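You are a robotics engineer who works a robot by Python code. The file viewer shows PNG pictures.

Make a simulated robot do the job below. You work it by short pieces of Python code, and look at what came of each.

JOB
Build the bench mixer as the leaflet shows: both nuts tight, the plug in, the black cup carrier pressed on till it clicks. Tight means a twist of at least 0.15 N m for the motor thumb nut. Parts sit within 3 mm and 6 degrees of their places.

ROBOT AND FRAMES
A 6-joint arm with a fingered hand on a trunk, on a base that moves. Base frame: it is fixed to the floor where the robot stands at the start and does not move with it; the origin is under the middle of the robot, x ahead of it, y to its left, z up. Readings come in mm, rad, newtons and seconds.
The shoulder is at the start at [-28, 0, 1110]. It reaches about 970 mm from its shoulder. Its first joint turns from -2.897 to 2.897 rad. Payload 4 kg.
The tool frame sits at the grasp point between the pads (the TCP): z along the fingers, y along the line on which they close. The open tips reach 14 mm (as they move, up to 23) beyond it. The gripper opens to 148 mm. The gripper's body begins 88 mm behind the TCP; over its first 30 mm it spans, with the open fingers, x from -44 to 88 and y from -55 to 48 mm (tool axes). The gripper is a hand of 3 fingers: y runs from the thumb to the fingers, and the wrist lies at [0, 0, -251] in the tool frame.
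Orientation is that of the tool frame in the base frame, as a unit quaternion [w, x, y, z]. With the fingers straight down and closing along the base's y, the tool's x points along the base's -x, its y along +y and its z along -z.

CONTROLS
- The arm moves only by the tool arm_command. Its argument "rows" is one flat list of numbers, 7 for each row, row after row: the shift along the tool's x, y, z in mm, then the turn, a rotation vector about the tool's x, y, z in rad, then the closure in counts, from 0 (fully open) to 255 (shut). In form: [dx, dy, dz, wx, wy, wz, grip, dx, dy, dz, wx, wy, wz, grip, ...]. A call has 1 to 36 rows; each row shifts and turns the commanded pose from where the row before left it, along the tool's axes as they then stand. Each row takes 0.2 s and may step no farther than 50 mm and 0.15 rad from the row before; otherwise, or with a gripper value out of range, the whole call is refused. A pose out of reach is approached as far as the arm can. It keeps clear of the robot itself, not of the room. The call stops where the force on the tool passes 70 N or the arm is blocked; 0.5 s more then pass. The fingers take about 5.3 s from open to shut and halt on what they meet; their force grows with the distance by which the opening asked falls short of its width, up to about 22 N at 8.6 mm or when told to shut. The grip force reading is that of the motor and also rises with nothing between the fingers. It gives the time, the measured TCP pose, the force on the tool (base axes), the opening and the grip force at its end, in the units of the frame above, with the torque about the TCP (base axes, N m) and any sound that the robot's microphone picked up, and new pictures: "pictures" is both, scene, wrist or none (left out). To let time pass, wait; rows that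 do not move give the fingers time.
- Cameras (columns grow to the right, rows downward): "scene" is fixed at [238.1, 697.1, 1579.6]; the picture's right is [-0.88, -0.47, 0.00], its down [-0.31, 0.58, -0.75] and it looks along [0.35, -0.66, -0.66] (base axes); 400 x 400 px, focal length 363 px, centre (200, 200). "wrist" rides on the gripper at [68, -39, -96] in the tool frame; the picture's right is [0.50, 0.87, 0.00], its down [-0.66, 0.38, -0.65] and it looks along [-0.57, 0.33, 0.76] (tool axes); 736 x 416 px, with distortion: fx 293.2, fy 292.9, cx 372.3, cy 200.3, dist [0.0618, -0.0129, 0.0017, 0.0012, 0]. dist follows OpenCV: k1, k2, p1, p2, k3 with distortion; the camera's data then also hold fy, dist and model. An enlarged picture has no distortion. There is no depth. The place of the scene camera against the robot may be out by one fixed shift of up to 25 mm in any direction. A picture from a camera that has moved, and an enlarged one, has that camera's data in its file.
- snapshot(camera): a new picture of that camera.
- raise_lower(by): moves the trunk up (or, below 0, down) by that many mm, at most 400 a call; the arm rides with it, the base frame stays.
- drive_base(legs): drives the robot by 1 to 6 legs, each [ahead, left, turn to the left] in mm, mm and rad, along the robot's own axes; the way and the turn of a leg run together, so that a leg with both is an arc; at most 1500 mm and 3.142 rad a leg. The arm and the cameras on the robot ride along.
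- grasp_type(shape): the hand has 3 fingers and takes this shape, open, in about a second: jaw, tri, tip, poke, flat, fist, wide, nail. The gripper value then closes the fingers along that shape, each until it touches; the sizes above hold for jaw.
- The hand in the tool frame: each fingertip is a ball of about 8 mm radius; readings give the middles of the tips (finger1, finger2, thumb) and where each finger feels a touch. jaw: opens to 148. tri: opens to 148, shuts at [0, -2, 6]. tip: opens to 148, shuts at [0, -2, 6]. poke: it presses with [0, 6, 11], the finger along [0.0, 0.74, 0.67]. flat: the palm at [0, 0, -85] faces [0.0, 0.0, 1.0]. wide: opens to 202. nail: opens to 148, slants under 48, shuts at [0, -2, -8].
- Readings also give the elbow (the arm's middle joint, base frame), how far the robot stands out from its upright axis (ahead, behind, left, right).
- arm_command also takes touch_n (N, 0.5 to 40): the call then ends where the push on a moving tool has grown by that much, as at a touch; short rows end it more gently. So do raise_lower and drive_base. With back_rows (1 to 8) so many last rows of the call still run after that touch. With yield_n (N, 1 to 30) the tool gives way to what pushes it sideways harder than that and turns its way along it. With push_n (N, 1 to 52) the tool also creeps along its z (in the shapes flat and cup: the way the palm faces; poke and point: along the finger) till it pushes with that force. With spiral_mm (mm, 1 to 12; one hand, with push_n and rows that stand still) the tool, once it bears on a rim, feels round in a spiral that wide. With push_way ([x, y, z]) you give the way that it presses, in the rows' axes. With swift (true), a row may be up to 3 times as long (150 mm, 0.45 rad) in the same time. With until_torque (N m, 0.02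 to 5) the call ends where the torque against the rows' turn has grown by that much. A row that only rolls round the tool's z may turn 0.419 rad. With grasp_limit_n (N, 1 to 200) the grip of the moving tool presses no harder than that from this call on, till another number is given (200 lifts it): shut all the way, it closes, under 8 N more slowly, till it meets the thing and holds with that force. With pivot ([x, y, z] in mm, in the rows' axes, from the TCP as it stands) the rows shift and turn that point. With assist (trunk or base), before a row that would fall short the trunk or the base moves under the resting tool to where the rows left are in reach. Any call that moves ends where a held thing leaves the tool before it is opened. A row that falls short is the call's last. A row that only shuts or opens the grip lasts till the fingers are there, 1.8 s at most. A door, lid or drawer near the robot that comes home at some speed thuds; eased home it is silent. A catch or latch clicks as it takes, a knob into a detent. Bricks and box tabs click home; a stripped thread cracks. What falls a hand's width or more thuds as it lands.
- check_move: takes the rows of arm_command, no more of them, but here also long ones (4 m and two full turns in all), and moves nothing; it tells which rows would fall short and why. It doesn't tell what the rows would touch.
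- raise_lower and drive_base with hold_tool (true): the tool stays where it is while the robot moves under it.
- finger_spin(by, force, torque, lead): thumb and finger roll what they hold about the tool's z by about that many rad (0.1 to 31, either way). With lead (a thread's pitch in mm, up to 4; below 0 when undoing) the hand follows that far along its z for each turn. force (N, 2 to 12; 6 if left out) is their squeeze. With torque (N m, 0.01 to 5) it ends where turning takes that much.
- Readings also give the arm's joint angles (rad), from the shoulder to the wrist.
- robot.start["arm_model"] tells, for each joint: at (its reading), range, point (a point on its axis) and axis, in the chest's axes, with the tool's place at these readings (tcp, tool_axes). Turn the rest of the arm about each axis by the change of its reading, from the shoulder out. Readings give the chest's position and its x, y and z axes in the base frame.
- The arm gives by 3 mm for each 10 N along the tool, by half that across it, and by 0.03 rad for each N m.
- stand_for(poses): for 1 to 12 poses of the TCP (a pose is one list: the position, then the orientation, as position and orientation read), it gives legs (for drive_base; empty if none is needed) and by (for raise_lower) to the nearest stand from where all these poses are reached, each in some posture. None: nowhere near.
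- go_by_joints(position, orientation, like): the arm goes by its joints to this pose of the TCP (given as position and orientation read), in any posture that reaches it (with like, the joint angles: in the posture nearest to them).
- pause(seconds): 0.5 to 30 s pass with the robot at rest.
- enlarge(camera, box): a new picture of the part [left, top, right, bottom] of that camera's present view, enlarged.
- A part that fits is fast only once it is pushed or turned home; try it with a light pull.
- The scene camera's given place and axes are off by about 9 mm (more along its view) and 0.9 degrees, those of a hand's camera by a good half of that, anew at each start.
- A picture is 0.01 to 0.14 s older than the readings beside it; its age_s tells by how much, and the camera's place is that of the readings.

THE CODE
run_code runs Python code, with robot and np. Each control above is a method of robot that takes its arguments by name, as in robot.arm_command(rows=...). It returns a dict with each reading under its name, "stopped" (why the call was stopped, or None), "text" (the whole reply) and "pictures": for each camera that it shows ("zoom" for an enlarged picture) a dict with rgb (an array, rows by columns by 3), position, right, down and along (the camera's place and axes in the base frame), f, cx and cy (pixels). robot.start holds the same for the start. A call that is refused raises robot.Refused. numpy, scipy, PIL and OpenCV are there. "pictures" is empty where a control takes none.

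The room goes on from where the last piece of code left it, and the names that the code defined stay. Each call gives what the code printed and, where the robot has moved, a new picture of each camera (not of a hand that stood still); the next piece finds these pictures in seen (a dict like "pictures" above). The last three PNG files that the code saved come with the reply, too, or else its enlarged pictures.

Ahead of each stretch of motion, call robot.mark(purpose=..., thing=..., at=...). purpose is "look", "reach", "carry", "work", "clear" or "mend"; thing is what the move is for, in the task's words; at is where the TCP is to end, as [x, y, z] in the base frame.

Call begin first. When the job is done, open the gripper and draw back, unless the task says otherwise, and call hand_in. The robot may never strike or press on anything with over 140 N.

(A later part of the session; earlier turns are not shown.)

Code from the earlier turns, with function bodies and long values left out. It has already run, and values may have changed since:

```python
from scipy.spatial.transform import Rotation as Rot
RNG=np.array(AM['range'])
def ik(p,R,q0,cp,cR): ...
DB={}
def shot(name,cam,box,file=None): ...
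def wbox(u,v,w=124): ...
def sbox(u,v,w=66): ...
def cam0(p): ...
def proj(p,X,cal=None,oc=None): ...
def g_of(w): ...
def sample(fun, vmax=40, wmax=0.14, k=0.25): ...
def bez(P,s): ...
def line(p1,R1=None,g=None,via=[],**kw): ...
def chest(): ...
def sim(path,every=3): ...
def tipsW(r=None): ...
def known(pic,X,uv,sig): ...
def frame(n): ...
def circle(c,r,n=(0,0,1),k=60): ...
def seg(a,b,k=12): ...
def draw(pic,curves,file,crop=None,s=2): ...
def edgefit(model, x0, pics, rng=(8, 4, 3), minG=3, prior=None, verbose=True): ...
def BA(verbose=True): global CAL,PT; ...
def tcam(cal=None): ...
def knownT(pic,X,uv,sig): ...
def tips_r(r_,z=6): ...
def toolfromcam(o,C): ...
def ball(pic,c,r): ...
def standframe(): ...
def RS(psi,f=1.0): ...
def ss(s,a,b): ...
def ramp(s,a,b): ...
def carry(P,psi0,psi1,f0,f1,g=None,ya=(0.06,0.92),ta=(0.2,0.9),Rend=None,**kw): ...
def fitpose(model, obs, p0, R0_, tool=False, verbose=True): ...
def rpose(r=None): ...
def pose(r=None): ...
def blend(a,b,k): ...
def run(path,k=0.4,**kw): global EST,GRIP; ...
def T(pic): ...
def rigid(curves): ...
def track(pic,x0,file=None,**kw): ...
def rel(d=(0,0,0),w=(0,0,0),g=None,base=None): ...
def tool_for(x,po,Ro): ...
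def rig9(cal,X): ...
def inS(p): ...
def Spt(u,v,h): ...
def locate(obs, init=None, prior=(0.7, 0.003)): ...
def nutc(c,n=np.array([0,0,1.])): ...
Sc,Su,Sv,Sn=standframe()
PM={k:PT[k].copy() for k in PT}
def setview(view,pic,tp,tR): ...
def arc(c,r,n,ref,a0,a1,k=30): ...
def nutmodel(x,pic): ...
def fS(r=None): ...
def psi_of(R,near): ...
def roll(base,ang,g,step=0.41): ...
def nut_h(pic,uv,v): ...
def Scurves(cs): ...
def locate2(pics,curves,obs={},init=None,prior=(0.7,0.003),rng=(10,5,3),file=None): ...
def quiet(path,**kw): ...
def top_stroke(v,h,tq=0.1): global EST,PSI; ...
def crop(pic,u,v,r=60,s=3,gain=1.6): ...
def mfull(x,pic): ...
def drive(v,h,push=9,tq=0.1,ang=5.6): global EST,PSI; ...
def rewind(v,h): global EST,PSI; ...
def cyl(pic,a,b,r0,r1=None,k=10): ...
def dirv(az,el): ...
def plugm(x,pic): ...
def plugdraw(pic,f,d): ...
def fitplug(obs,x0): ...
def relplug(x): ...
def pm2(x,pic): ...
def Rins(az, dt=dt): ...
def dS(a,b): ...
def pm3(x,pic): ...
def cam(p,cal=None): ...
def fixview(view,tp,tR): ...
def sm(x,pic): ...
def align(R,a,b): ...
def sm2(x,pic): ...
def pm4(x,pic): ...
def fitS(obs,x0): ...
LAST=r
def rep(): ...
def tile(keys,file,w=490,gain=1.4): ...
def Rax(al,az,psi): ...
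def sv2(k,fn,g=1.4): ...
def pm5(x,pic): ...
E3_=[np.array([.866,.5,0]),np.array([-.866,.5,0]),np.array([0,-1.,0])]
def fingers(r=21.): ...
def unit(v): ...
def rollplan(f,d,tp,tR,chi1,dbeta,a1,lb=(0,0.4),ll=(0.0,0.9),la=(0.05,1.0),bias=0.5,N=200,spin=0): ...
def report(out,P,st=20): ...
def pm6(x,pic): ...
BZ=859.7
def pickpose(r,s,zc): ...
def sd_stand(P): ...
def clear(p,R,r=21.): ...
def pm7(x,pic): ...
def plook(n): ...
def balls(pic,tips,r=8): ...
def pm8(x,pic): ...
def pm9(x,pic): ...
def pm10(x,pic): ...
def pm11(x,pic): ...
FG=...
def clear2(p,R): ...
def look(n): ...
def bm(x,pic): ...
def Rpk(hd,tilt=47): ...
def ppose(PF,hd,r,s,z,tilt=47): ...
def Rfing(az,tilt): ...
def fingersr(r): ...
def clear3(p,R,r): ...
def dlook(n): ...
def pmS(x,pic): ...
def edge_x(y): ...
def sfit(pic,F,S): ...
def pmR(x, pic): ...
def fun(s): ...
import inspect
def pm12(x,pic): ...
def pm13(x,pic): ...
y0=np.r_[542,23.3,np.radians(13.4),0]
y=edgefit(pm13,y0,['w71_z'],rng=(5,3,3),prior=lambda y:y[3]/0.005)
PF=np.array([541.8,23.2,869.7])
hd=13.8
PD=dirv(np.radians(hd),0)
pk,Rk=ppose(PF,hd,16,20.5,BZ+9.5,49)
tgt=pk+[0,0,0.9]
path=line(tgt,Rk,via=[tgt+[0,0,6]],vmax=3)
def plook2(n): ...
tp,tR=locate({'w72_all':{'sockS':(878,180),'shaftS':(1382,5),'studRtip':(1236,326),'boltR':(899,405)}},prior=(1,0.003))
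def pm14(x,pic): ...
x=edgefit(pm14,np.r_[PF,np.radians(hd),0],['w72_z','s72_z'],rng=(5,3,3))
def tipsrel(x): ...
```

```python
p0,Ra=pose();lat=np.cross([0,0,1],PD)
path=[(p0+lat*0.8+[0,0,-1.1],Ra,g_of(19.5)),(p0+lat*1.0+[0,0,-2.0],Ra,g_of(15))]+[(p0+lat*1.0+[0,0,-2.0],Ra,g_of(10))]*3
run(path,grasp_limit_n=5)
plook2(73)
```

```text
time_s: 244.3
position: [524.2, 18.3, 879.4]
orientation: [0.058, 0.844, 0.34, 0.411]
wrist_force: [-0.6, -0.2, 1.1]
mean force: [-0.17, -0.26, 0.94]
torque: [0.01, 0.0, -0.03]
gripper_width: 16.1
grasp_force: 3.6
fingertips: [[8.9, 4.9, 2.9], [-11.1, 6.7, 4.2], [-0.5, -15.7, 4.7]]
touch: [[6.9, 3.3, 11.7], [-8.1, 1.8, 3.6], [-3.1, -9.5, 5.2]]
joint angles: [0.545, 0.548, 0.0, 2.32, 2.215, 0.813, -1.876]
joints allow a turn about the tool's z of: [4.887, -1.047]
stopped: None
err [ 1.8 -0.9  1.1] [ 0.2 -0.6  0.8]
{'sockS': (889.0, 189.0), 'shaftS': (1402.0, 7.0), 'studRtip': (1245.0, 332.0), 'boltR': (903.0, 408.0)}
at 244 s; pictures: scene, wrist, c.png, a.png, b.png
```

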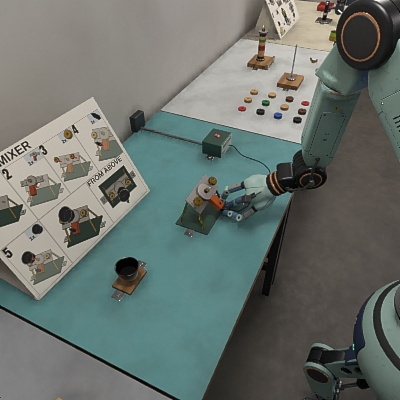

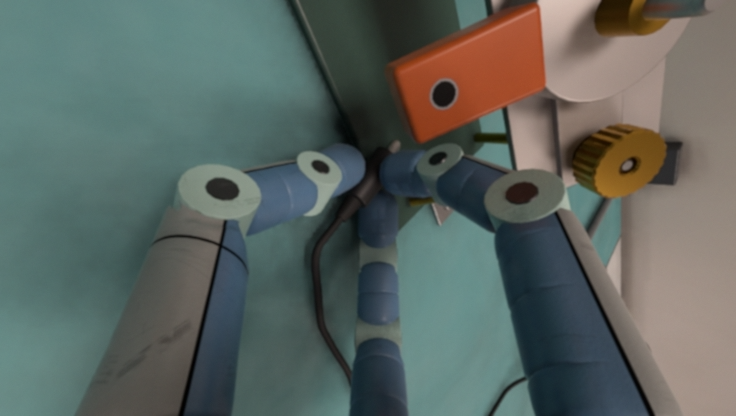

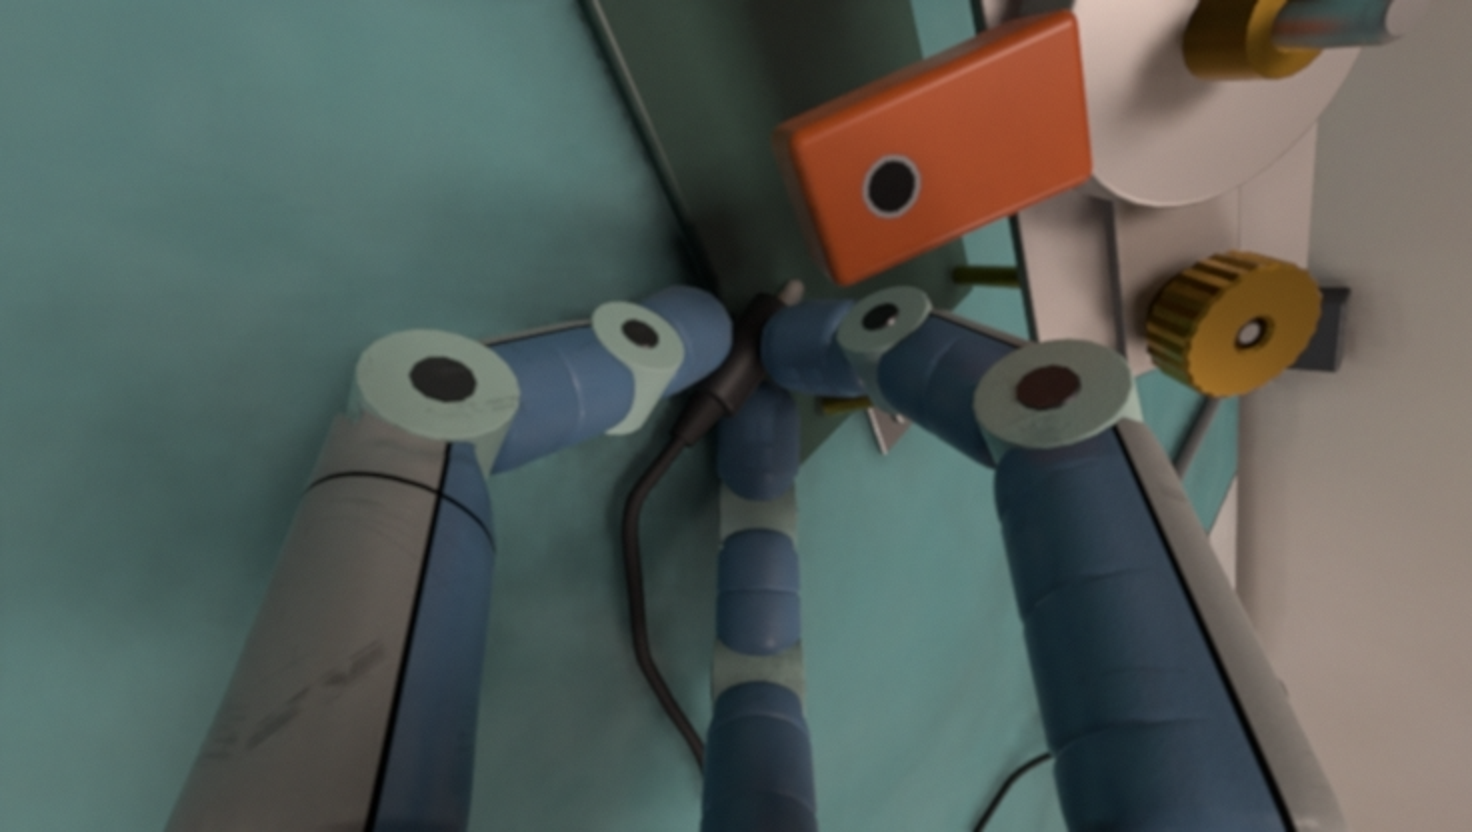

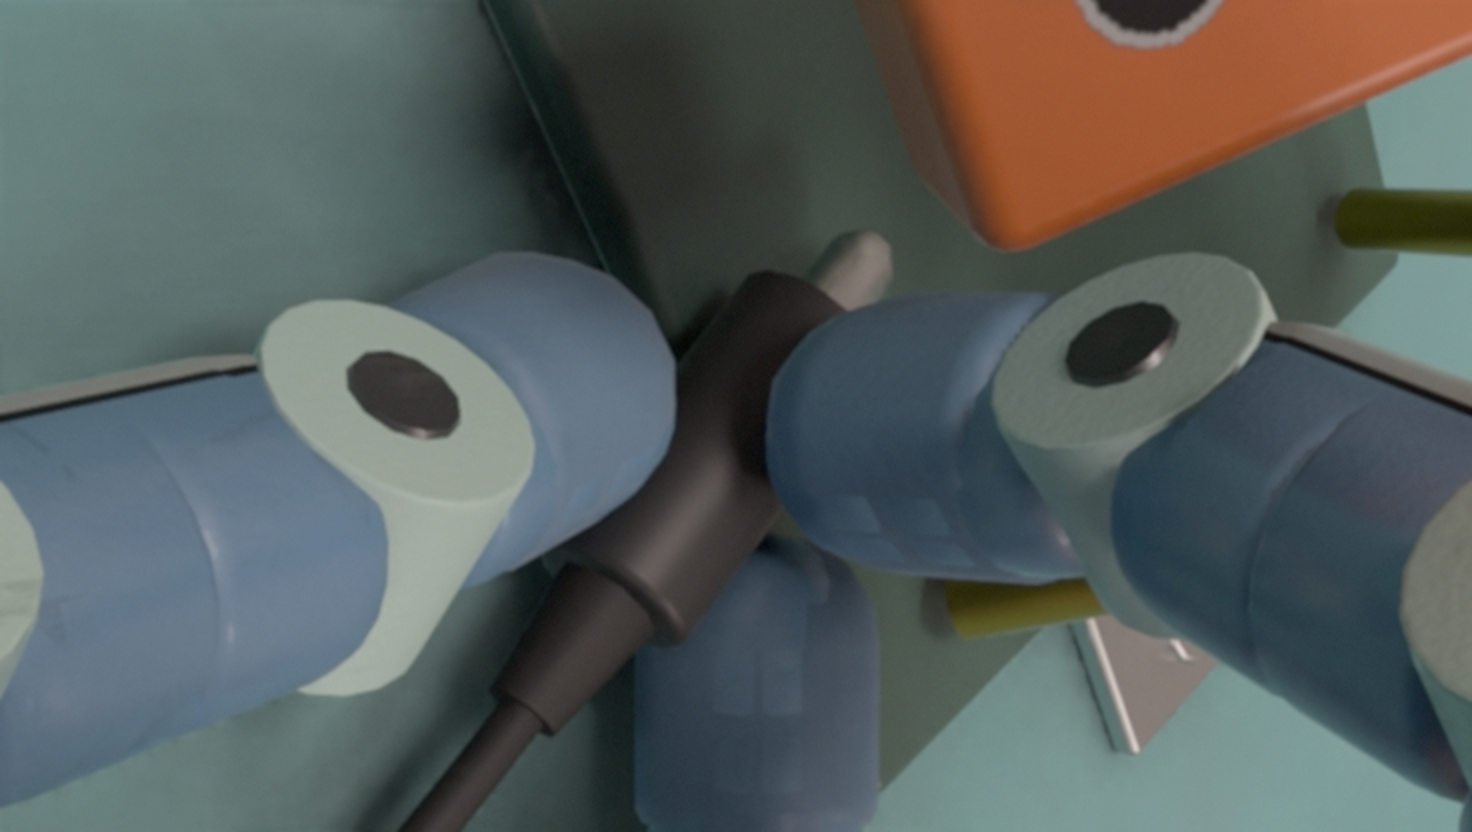

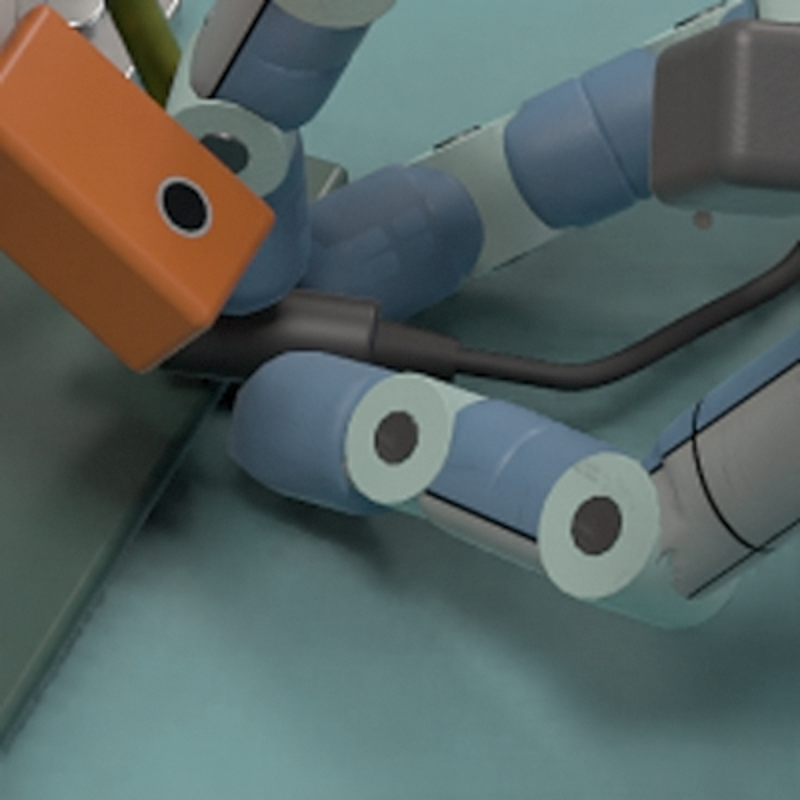

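```python
tp,tR=locate({'w73_all':{'sockS':(891,186),'studRtip':(1249,331)}},prior=(1,0.002))
fixview('w73',tp,tR);EST=(tp,tR);print(tp)
def sel(cs,pic,ref,axis,sign): return [c for c in cs if sign*(proj(pic,c[0])[axis]-proj(pic,ref)[axis])>0]
def pm15(x,pic):
    f=x[:3];d=dirv(x[3],x[4]);ref=cam(DB[pic])[0]-f
    if DB[pic]['cam']=='scene': return sel(cyl(pic,f-17*d,f-24*d,5.9,k=10),pic,f-17*d,1,-1)+sel(cyl(pic,f-28*d,f-35*d,3.8,2.8,k=8),pic,f-28*d,1,-1)+[arc(f-26*d,5.8,d,ref,-30,30,8)]
    return sel(cyl(pic,f-1*d,f-8*d,5.9,k=10),pic,f-d,0,-1)+sel(cyl(pic,f-15*d,f-24*d,5.9,k=12),pic,f-15*d,0,1)+cyl(pic,f+4.5*d,f+7*d,2.7,k=6)+cyl(pic,f-30*d,f-35.5*d,3.6,2.8,k=8)+[arc(f-36.5*d,2.7,d,ref,-70,70,10),arc(f-26*d,3.9,d,ref,-70,70,10)]
x=edgefit(pm15,np.r_[541.8,24.5,870.5,np.radians(14),0],['w73_z','s73_z'],rng=(6,4,3))
print(x[:3],np.degrees(x[3:]))
tipsrel(x)
draw('w73_z',plugdraw('w73_z',x[:3],dirv(*x[3:])),'a.png',crop=(300,120,1000,780))
draw('s73_z',plugdraw('s73_z',x[:3],dirv(*x[3:]))+balls('s73_z',LAST['fingertips']),'b.png')
```

```text
loc [-0.02 -0.23 -0.47] [ 0.1  0.1 -0. ] [ 0.2  0.1 -0.2 -0.  -0.  -0.2 -0.5  0.   0.1 -0. ]
[523.094  18.578 878.251]
fit [541.177  27.294 874.122   0.355   0.117] n 72 med 0.68 inl 0.68
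[541.177  27.294 874.122] [20.321  6.722]
-9.9 -2.7 11.1 [531.6  20.9 884. ]
-22.4 -13.1 -0.7 [524.9   7.3 870.8]
-20.8 11.6 -2.8 [518.1  31.1 868.9]
-5.9 -2.9 2.9 [536.4  22.5 876.3]
-22.1 -7.3 -0.3 [523.2  12.8 871.3]
-20.6 4.9 -2.5 [520.6  24.8 869.2]
at 244 s; pictures: a.png, b.png
```

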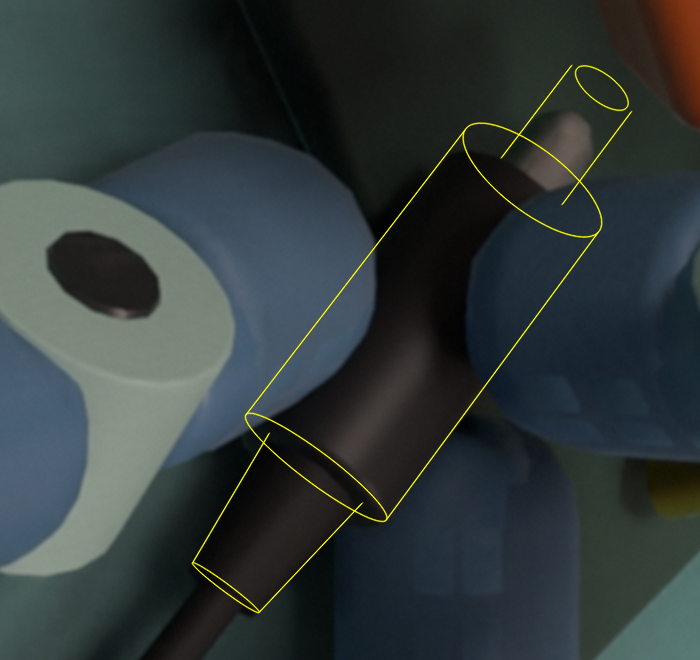

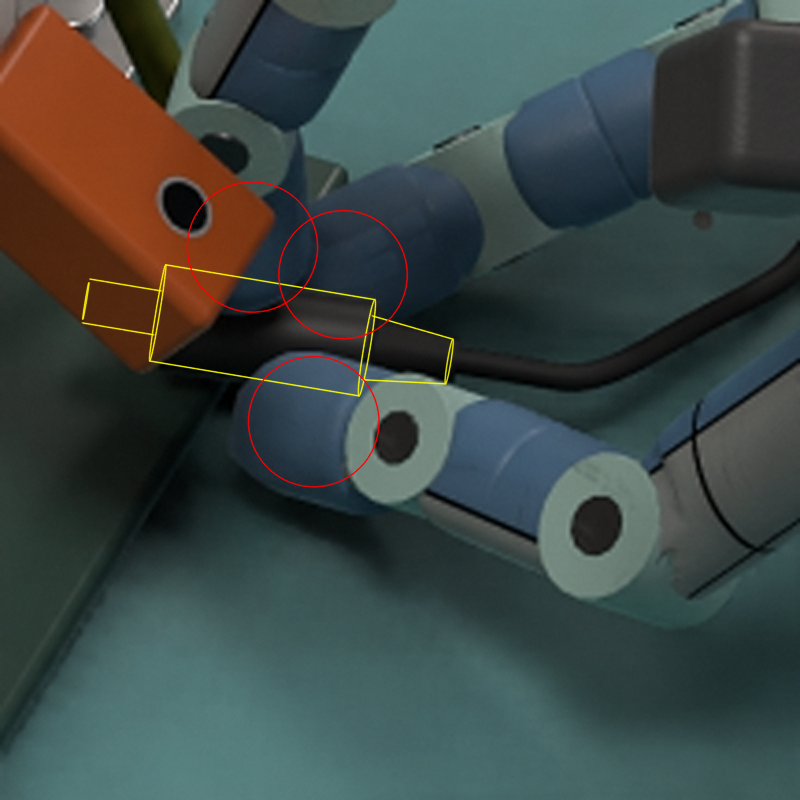

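```python
robot.mark(purpose='carry',thing='plug',at=[float(v) for v in Spt(50.3,1,38)])
p0,Ra=pose()
path=line(p0+[-22,-6,13],Ra,via=[p0+[-2,0,9]],vmax=7)
path+=[path[-1]]*2
run(path,grasp_limit_n=10)
plook2(74)
```

```text
time_s: 245.8
position: [500.9, 12.0, 892.7]
orientation: [0.058, 0.844, 0.34, 0.411]
wrist_force: [-0.3, 0.1, -0.1]
mean force: [0.13, 0.03, 0.01]
torque: [0.0, -0.01, 0.0]
gripper_width: 15.1
grasp_force: 7.0
fingertips: [[7.9, 3.9, 2.6], [-10.3, 7.3, 4.8], [-0.5, -15.7, 4.7]]
touch: [[3.1, 0.7, 10.2], [-7.5, 0.6, 4.6], [-3.5, -9.2, 5.1]]
joint angles: [0.597, 0.501, 0.0, 2.375, 2.164, 0.829, -1.874]
joints allow a turn about the tool's z of: [4.887, -1.047]
stopped: None
err [-0.2 -0.6  1.4] [ 0.  -0.4  0.5]
{'sockS': (888.0, 106.0), 'shaftS': (1286.0, -54.0), 'studRtip': (1190.0, 242.0), 'boltR': (901.0, 349.0)}
at 246 s; pictures: scene, wrist, c.png, a.png, b.png
```

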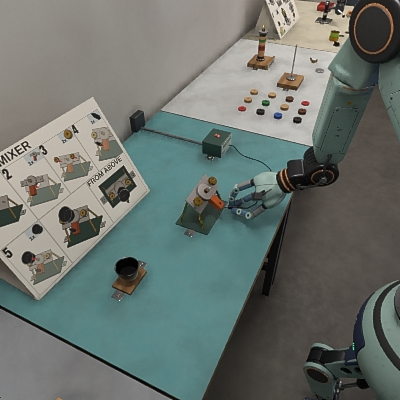

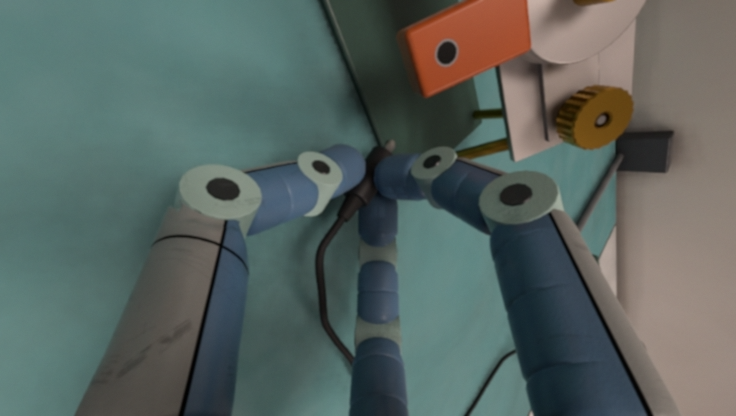

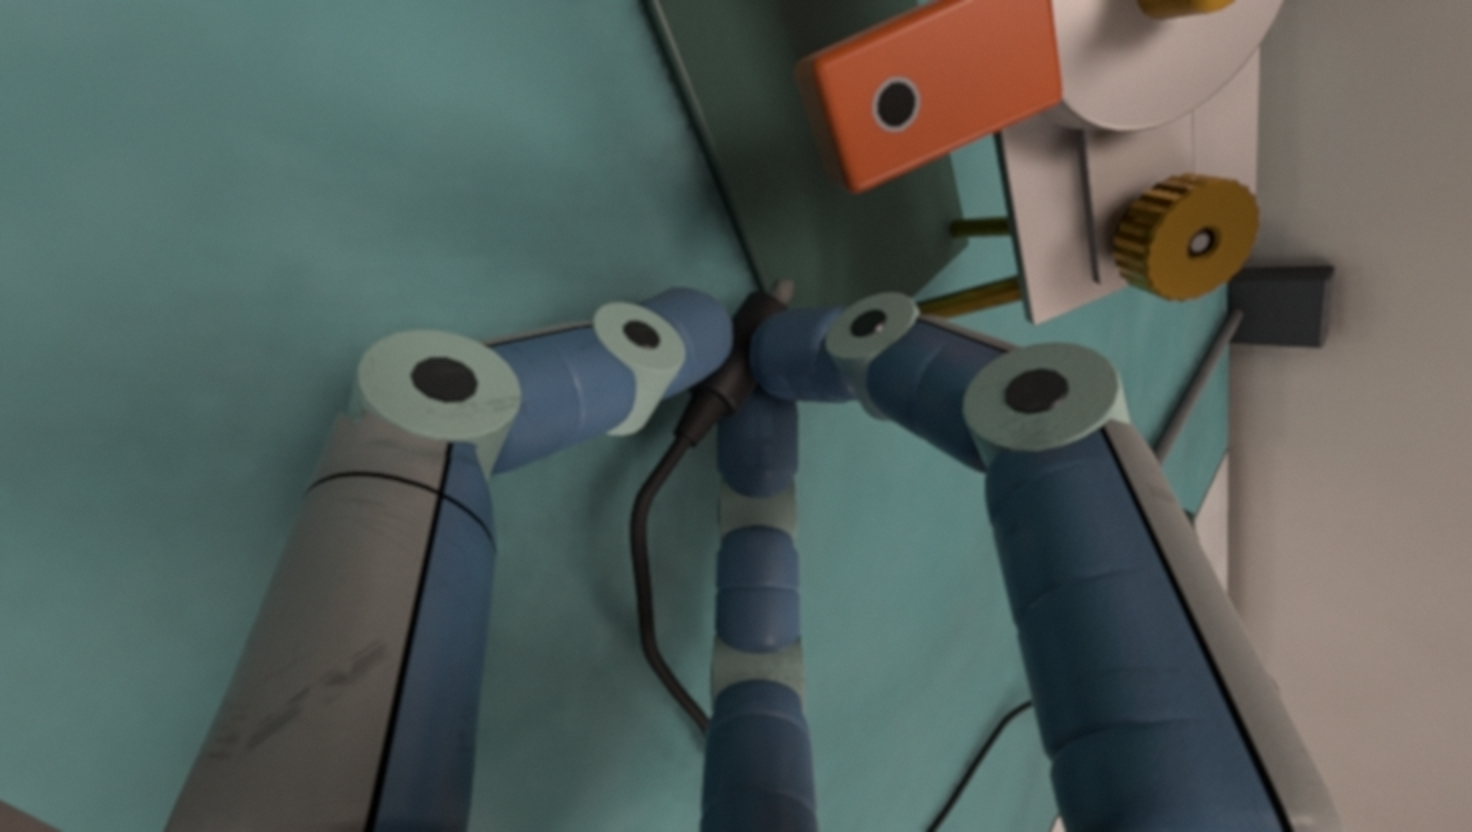

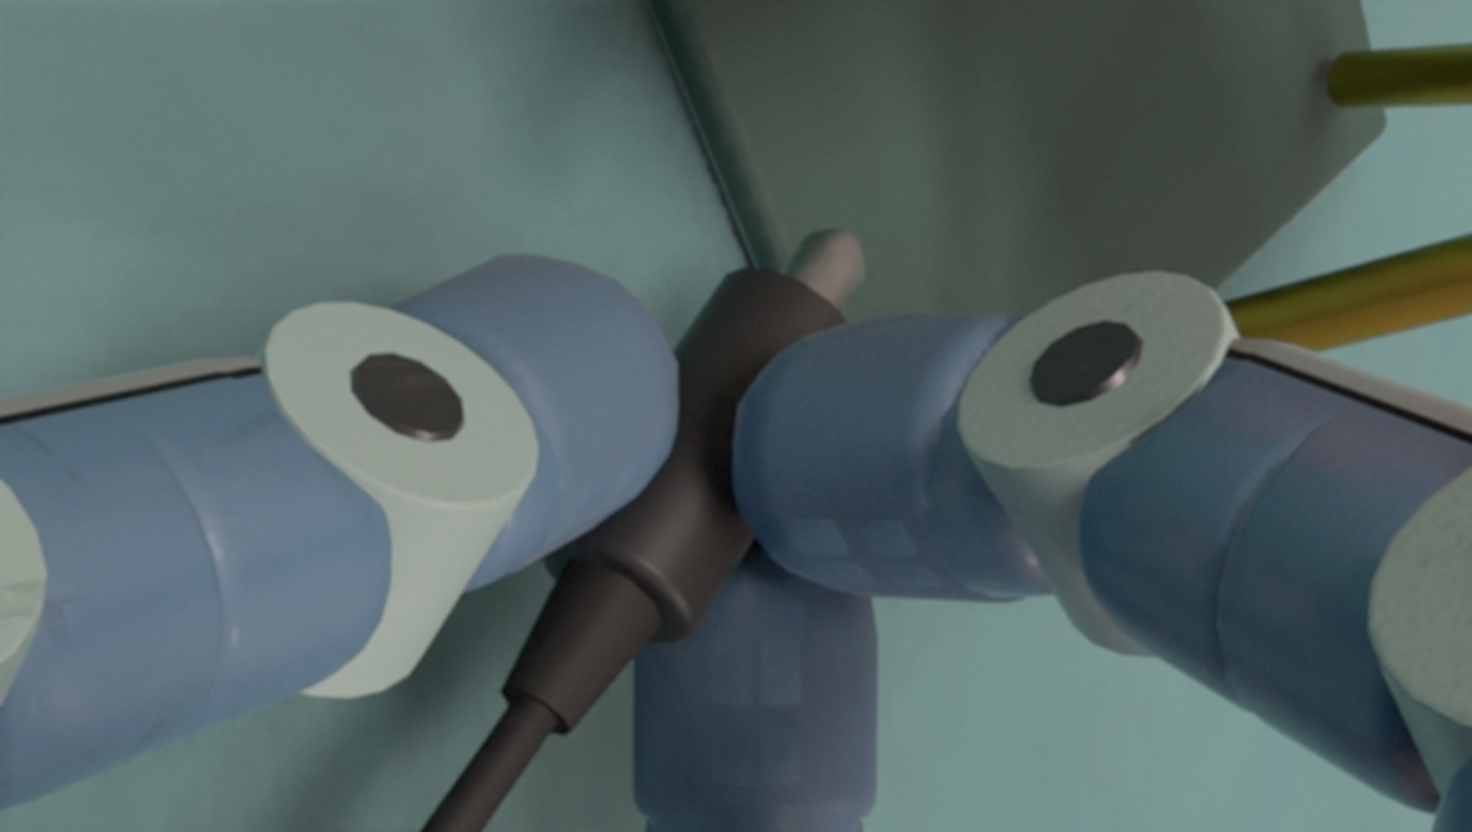

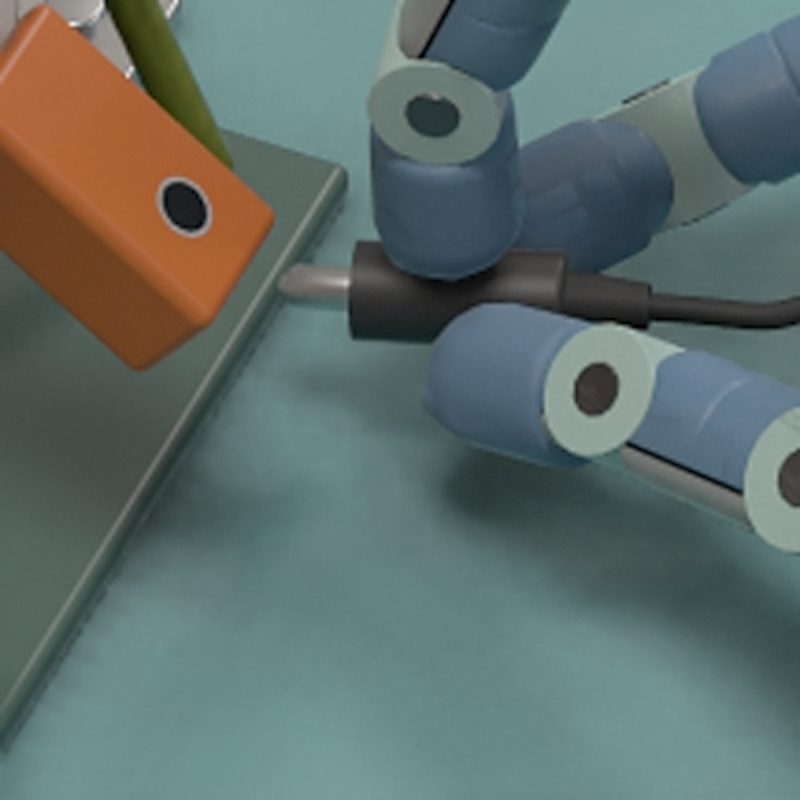

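```python
tp,tR=locate({'w74_all':{'sockS':(896,104),'studRtip':(1200,241)}},prior=(1,0.002))
fixview('w74',tp,tR);EST=(tp,tR);print(tp)
x=fitplug({'w74_z':{'tip':(838,252),'R':(618,592),'S':(535,712)},'s74_z':{'tip':(279,281),'F':(353,288),'R':(563,301),'S':(649,306)}},np.r_[520,18,880,np.radians(16),-0.1])
print(x[:3],np.degrees(x[3:]))
def pm16(x,pic):
    f=x[:3];d=dirv(x[3],x[4]);ref=cam(DB[pic])[0]-f
    if DB[pic]['cam']=='scene': return sel(cyl(pic,f-20*d,f-25*d,5.9,k=8),pic,f-20*d,1,-1)+sel(cyl(pic,f-1*d,f-9*d,5.9,k=12),pic,f-1*d,1,1)+sel(cyl(pic,f-0.5*d,f-3*d,5.9,k=5),pic,f-1*d,1,-1)+cyl(pic,f+1*d,f+6*d,2.3,k=8)+sel(cyl(pic,f-29*d,f-35*d,3.7,2.8,k=8),pic,f-28*d,1,-1)+[arc(f,5.8,d,ref,-70,70,14),arc(f-36.5*d,2.7,d,ref,-70,70,6)]
    return sel(cyl(pic,f-1*d,f-8*d,5.9,k=10),pic,f-d,0,-1)+sel(cyl(pic,f-18*d,f-24*d,5.9,k=12),pic,f-18*d,0,1)+cyl(pic,f+4.5*d,f+7*d,2.7,k=6)+cyl(pic,f-30*d,f-35.5*d,3.6,2.8,k=8)+[arc(f,5.9,d,ref,-50,50,14)]
x=edgefit(pm16,x,['w74_z','s74_z'],rng=(3,2.5,2))
print(x[:3],np.degrees(x[3:]))
tipsrel(x)
Ft=tR.T@(x[:3]-tp);dt=tR.T@dirv(*x[3:]);print(Ft,dt,np.degrees(np.arccos(dt[2])))
draw('w74_z',plugdraw('w74_z',x[:3],dirv(*x[3:])),'a.png',crop=(300,120,1000,780))
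draw('s74_z',plugdraw('s74_z',x[:3],dirv(*x[3:]))+balls('s74_z',LAST['fingertips']),'b.png')
print(Su,Sv,Sn,Sc)
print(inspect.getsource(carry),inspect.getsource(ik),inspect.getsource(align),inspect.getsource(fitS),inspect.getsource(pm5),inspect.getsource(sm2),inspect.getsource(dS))
```

```text
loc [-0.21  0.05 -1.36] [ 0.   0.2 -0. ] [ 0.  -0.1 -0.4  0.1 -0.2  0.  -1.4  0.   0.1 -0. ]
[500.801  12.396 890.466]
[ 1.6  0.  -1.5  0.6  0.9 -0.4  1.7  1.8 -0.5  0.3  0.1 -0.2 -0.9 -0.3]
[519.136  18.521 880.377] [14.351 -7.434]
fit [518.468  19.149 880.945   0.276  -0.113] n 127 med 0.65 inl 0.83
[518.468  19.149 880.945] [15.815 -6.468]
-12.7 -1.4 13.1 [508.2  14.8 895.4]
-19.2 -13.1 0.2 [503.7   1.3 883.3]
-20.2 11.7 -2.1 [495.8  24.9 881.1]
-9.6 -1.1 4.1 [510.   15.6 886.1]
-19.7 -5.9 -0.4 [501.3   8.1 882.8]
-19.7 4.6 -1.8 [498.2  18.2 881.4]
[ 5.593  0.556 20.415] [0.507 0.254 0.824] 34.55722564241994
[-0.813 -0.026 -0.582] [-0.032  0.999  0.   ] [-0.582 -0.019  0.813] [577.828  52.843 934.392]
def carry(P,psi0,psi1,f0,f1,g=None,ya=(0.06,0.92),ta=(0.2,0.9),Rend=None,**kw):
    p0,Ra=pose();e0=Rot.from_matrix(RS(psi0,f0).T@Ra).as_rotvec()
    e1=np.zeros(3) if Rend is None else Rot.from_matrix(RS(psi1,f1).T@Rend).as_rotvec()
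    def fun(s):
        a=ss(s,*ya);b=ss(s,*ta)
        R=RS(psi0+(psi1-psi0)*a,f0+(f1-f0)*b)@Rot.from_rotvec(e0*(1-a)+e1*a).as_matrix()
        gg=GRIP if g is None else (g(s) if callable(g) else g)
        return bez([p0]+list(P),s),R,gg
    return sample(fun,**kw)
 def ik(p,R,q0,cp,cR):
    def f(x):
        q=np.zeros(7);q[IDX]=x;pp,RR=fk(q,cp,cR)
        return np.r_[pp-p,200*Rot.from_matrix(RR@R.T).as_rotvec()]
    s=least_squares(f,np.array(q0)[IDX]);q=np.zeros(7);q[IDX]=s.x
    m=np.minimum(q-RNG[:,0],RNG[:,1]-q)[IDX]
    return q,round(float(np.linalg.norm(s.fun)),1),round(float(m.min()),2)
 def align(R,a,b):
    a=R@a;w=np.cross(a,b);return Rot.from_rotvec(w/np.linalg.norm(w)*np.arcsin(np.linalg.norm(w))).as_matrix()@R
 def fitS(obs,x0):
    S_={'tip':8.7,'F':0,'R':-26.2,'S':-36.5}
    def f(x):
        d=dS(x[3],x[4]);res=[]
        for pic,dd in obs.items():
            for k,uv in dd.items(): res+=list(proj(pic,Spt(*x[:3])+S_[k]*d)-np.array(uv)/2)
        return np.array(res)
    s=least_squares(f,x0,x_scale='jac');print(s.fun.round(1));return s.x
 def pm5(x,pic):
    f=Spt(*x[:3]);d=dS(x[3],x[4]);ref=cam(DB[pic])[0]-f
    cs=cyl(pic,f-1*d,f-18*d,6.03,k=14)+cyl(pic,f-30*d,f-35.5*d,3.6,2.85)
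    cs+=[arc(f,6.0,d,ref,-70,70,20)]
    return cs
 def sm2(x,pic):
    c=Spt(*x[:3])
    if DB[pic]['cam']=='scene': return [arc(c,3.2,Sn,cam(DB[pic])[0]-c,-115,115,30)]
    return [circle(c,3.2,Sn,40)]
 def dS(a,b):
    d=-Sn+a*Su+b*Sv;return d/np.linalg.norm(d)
at 246 s; pictures: a.png, b.png
```

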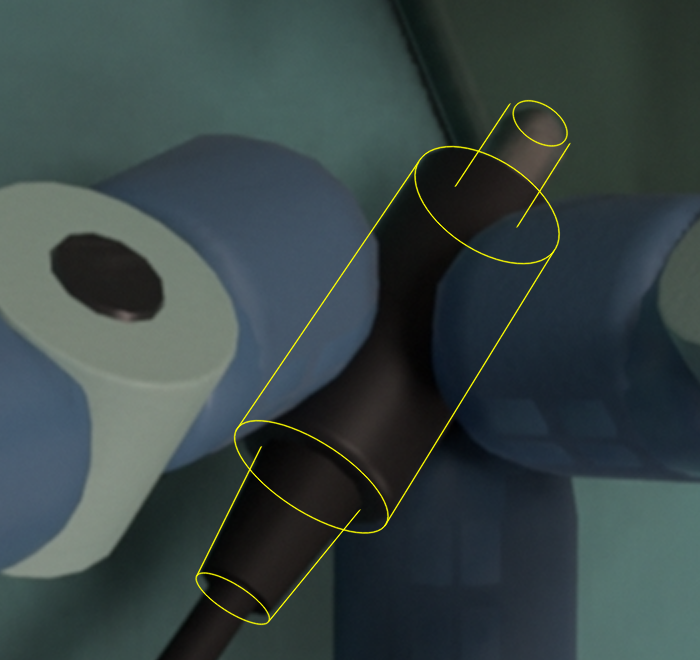

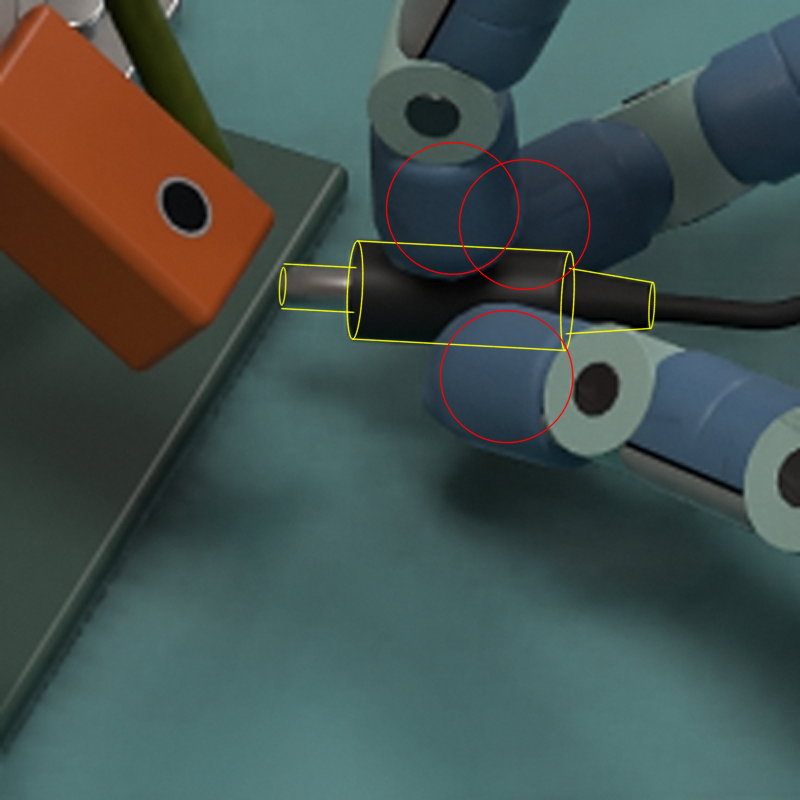

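```python
def setFG():
    global FG
    FG=[]
    for i,t in enumerate(LAST['fingertips']):
        F=fingersr(np.hypot(t[0],t[1]))[i];F[0]=np.array(t);FG.append(F)
setFG()
cp,cR=chest()
for az in [-180,-165,-150,-135,-120,-105,-90,150,120,90]:
    R=Rins(az,dt);p=Spt(50.3,1,16.85)-R@Ft
    q=np.array(LAST['joint angles'])
    for pp,RR,g in line(p,R):q,e,m=ik(pp,RR,q,cp,cR)
    print(az,p.round(0),(-R[:,2]).round(2),q.round(2),e,m,clear2(p,R),np.degrees(Rot.from_matrix(R@tR.T).magnitude()).round(0),inS(p+R@tcam()[0]).round(0))
print(RNG)
```

```text
-180 [522.  50. 939.] [-0.02 -0.    1.  ] [0.23 0.39 0.   1.85 0.06 0.74 0.8 ] 0.0 0.72 ([-7.8, 10.7, 11.5], 'plug', -3.2) 50.0 [-44.  63.  92.]
-165 [521.  48. 939.] [-0.03 -0.15  0.99] [0.31 0.41 0.   1.83 0.27 0.8  0.79] 0.0 0.74 ([1.6, 10.6, 11.5], 'plug', -3.2) 55.0 [-57.  36.  92.]
-150 [520.  47. 938.] [-0.07 -0.29  0.96] [0.39 0.43 0.   1.83 0.47 0.85 0.78] 0.0 0.74 ([3.1, 10.5, 11.4], 'plug', -3.2) 63.0 [-63.   7.  92.]
-135 [519.  45. 937.] [-0.14 -0.41  0.9 ] [0.46 0.45 0.   1.85 0.67 0.89 0.79] 0.0 0.72 ([3.8, 10.5, 11.4], 'plug', -3.2) 73.0 [-60. -22.  92.]
-120 [517.  45. 936.] [-0.23 -0.5   0.83] [0.53 0.47 0.   1.89 0.87 0.92 0.79] 0.0 0.67 ([4.1, 10.5, 11.4], 'plug', -3.2) 84.0 [-51. -50.  92.]
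-105 [516.  44. 935.] [-0.34 -0.56  0.76] [0.58 0.49 0.   1.96 1.07 0.95 0.79] 0.0 0.61 ([4.2, 10.6, 11.4], 'plug', -3.2) 96.0 [-34. -74.  92.]
-90 [514.  45. 934.] [-0.46 -0.58  0.67] [0.63 0.51 0.   2.04 1.27 0.99 0.79] 0.0 0.52 ([4.2, 10.6, 11.4], 'plug', -3.2) 109.0 [-12. -94.  92.]
150 [521.  54. 939.] [-0.09  0.28  0.96] [ 0.07  0.35  0.    1.96 -0.47  0.63  0.94] 0.0 0.6 ([1.8, 10.5, 11.4], 'plug', -3.2) 53.0 [ -1. 102.  92.]
120 [520.  57. 938.] [-0.26  0.48  0.83] [-0.05  0.33  0.    2.13  5.12  0.58 -5.02] 0.0 -2.25 ([3.8, 10.5, 11.4], 'plug', -3.2) 69.0 [ 57. 114.  92.]
90 [517.  59. 936.] [-0.5   0.55  0.67] [-0.11  0.35  0.    2.33  4.38  0.71 -4.68] 0.0 -1.68 ([4.2, 10.5, 11.4], 'plug', -3.2) 91.0 [112.  96.  92.]
[[-2.862  2.862]
 [-1.466  2.059]
 [ 0.     0.   ]
 [ 0.035  2.566]
 [-2.862  2.862]
 [-2.007  2.007]
 [-3.002  3.002]]
at 246 s; pictures: none, as the robot has not moved
```

```python
p0,Ra=pose()
path=line(p0+[-6,0,7],Ra,g=255,vmax=4)
path+=[path[-1]]
run(path,grasp_limit_n=16)
def plook3(n,sb):
    shot(f'w{n}_z','wrist',wbox(375,170,240));shot(f's{n}_z','scene',sb);shot(f'w{n}_all','wrist',[0,0,736,416],'c.png');fixview(f'w{n}',*pose())
    sv2(f'w{n}_z','a.png');sv2(f's{n}_z','b.png')
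    print({k:tuple((proj(f'w{n}_all',PM[k])*2).round(0).tolist()) for k in ['sockS','shaftS','studRtip','boltR']})
plook3(75,sbox(236,207,30))
```

```text
time_s: 246.7
position: [496.9, 13.0, 898.6]
orientation: [0.058, 0.844, 0.34, 0.411]
wrist_force: [-0.6, -1.0, 0.2]
torque: [0.03, 0.0, 0.0]
gripper_width: 15.1
grasp_force: 11.2
fingertips: [[6.2, 2.7, 1.9], [-9.6, 5.8, 4.0], [0.1, -13.8, 4.8]]
touch: [[2.9, 1.2, 9.0], [-7.8, 1.2, 4.0], [-2.5, -10.4, 5.5]]
joint angles: [0.606, 0.476, 0.0, 2.395, 2.15, 0.829, -1.866]
joints allow a turn about the tool's z of: [4.887, -1.047]
stopped: None
err [2.1 0.6 1.1] [-0.  -0.4  0.3]
{'sockS': (877.0, 106.0), 'shaftS': (1239.0, -40.0), 'studRtip': (1163.0, 234.0), 'boltR': (895.0, 340.0)}
at 247 s; pictures: scene, wrist, c.png, a.png, b.png
```

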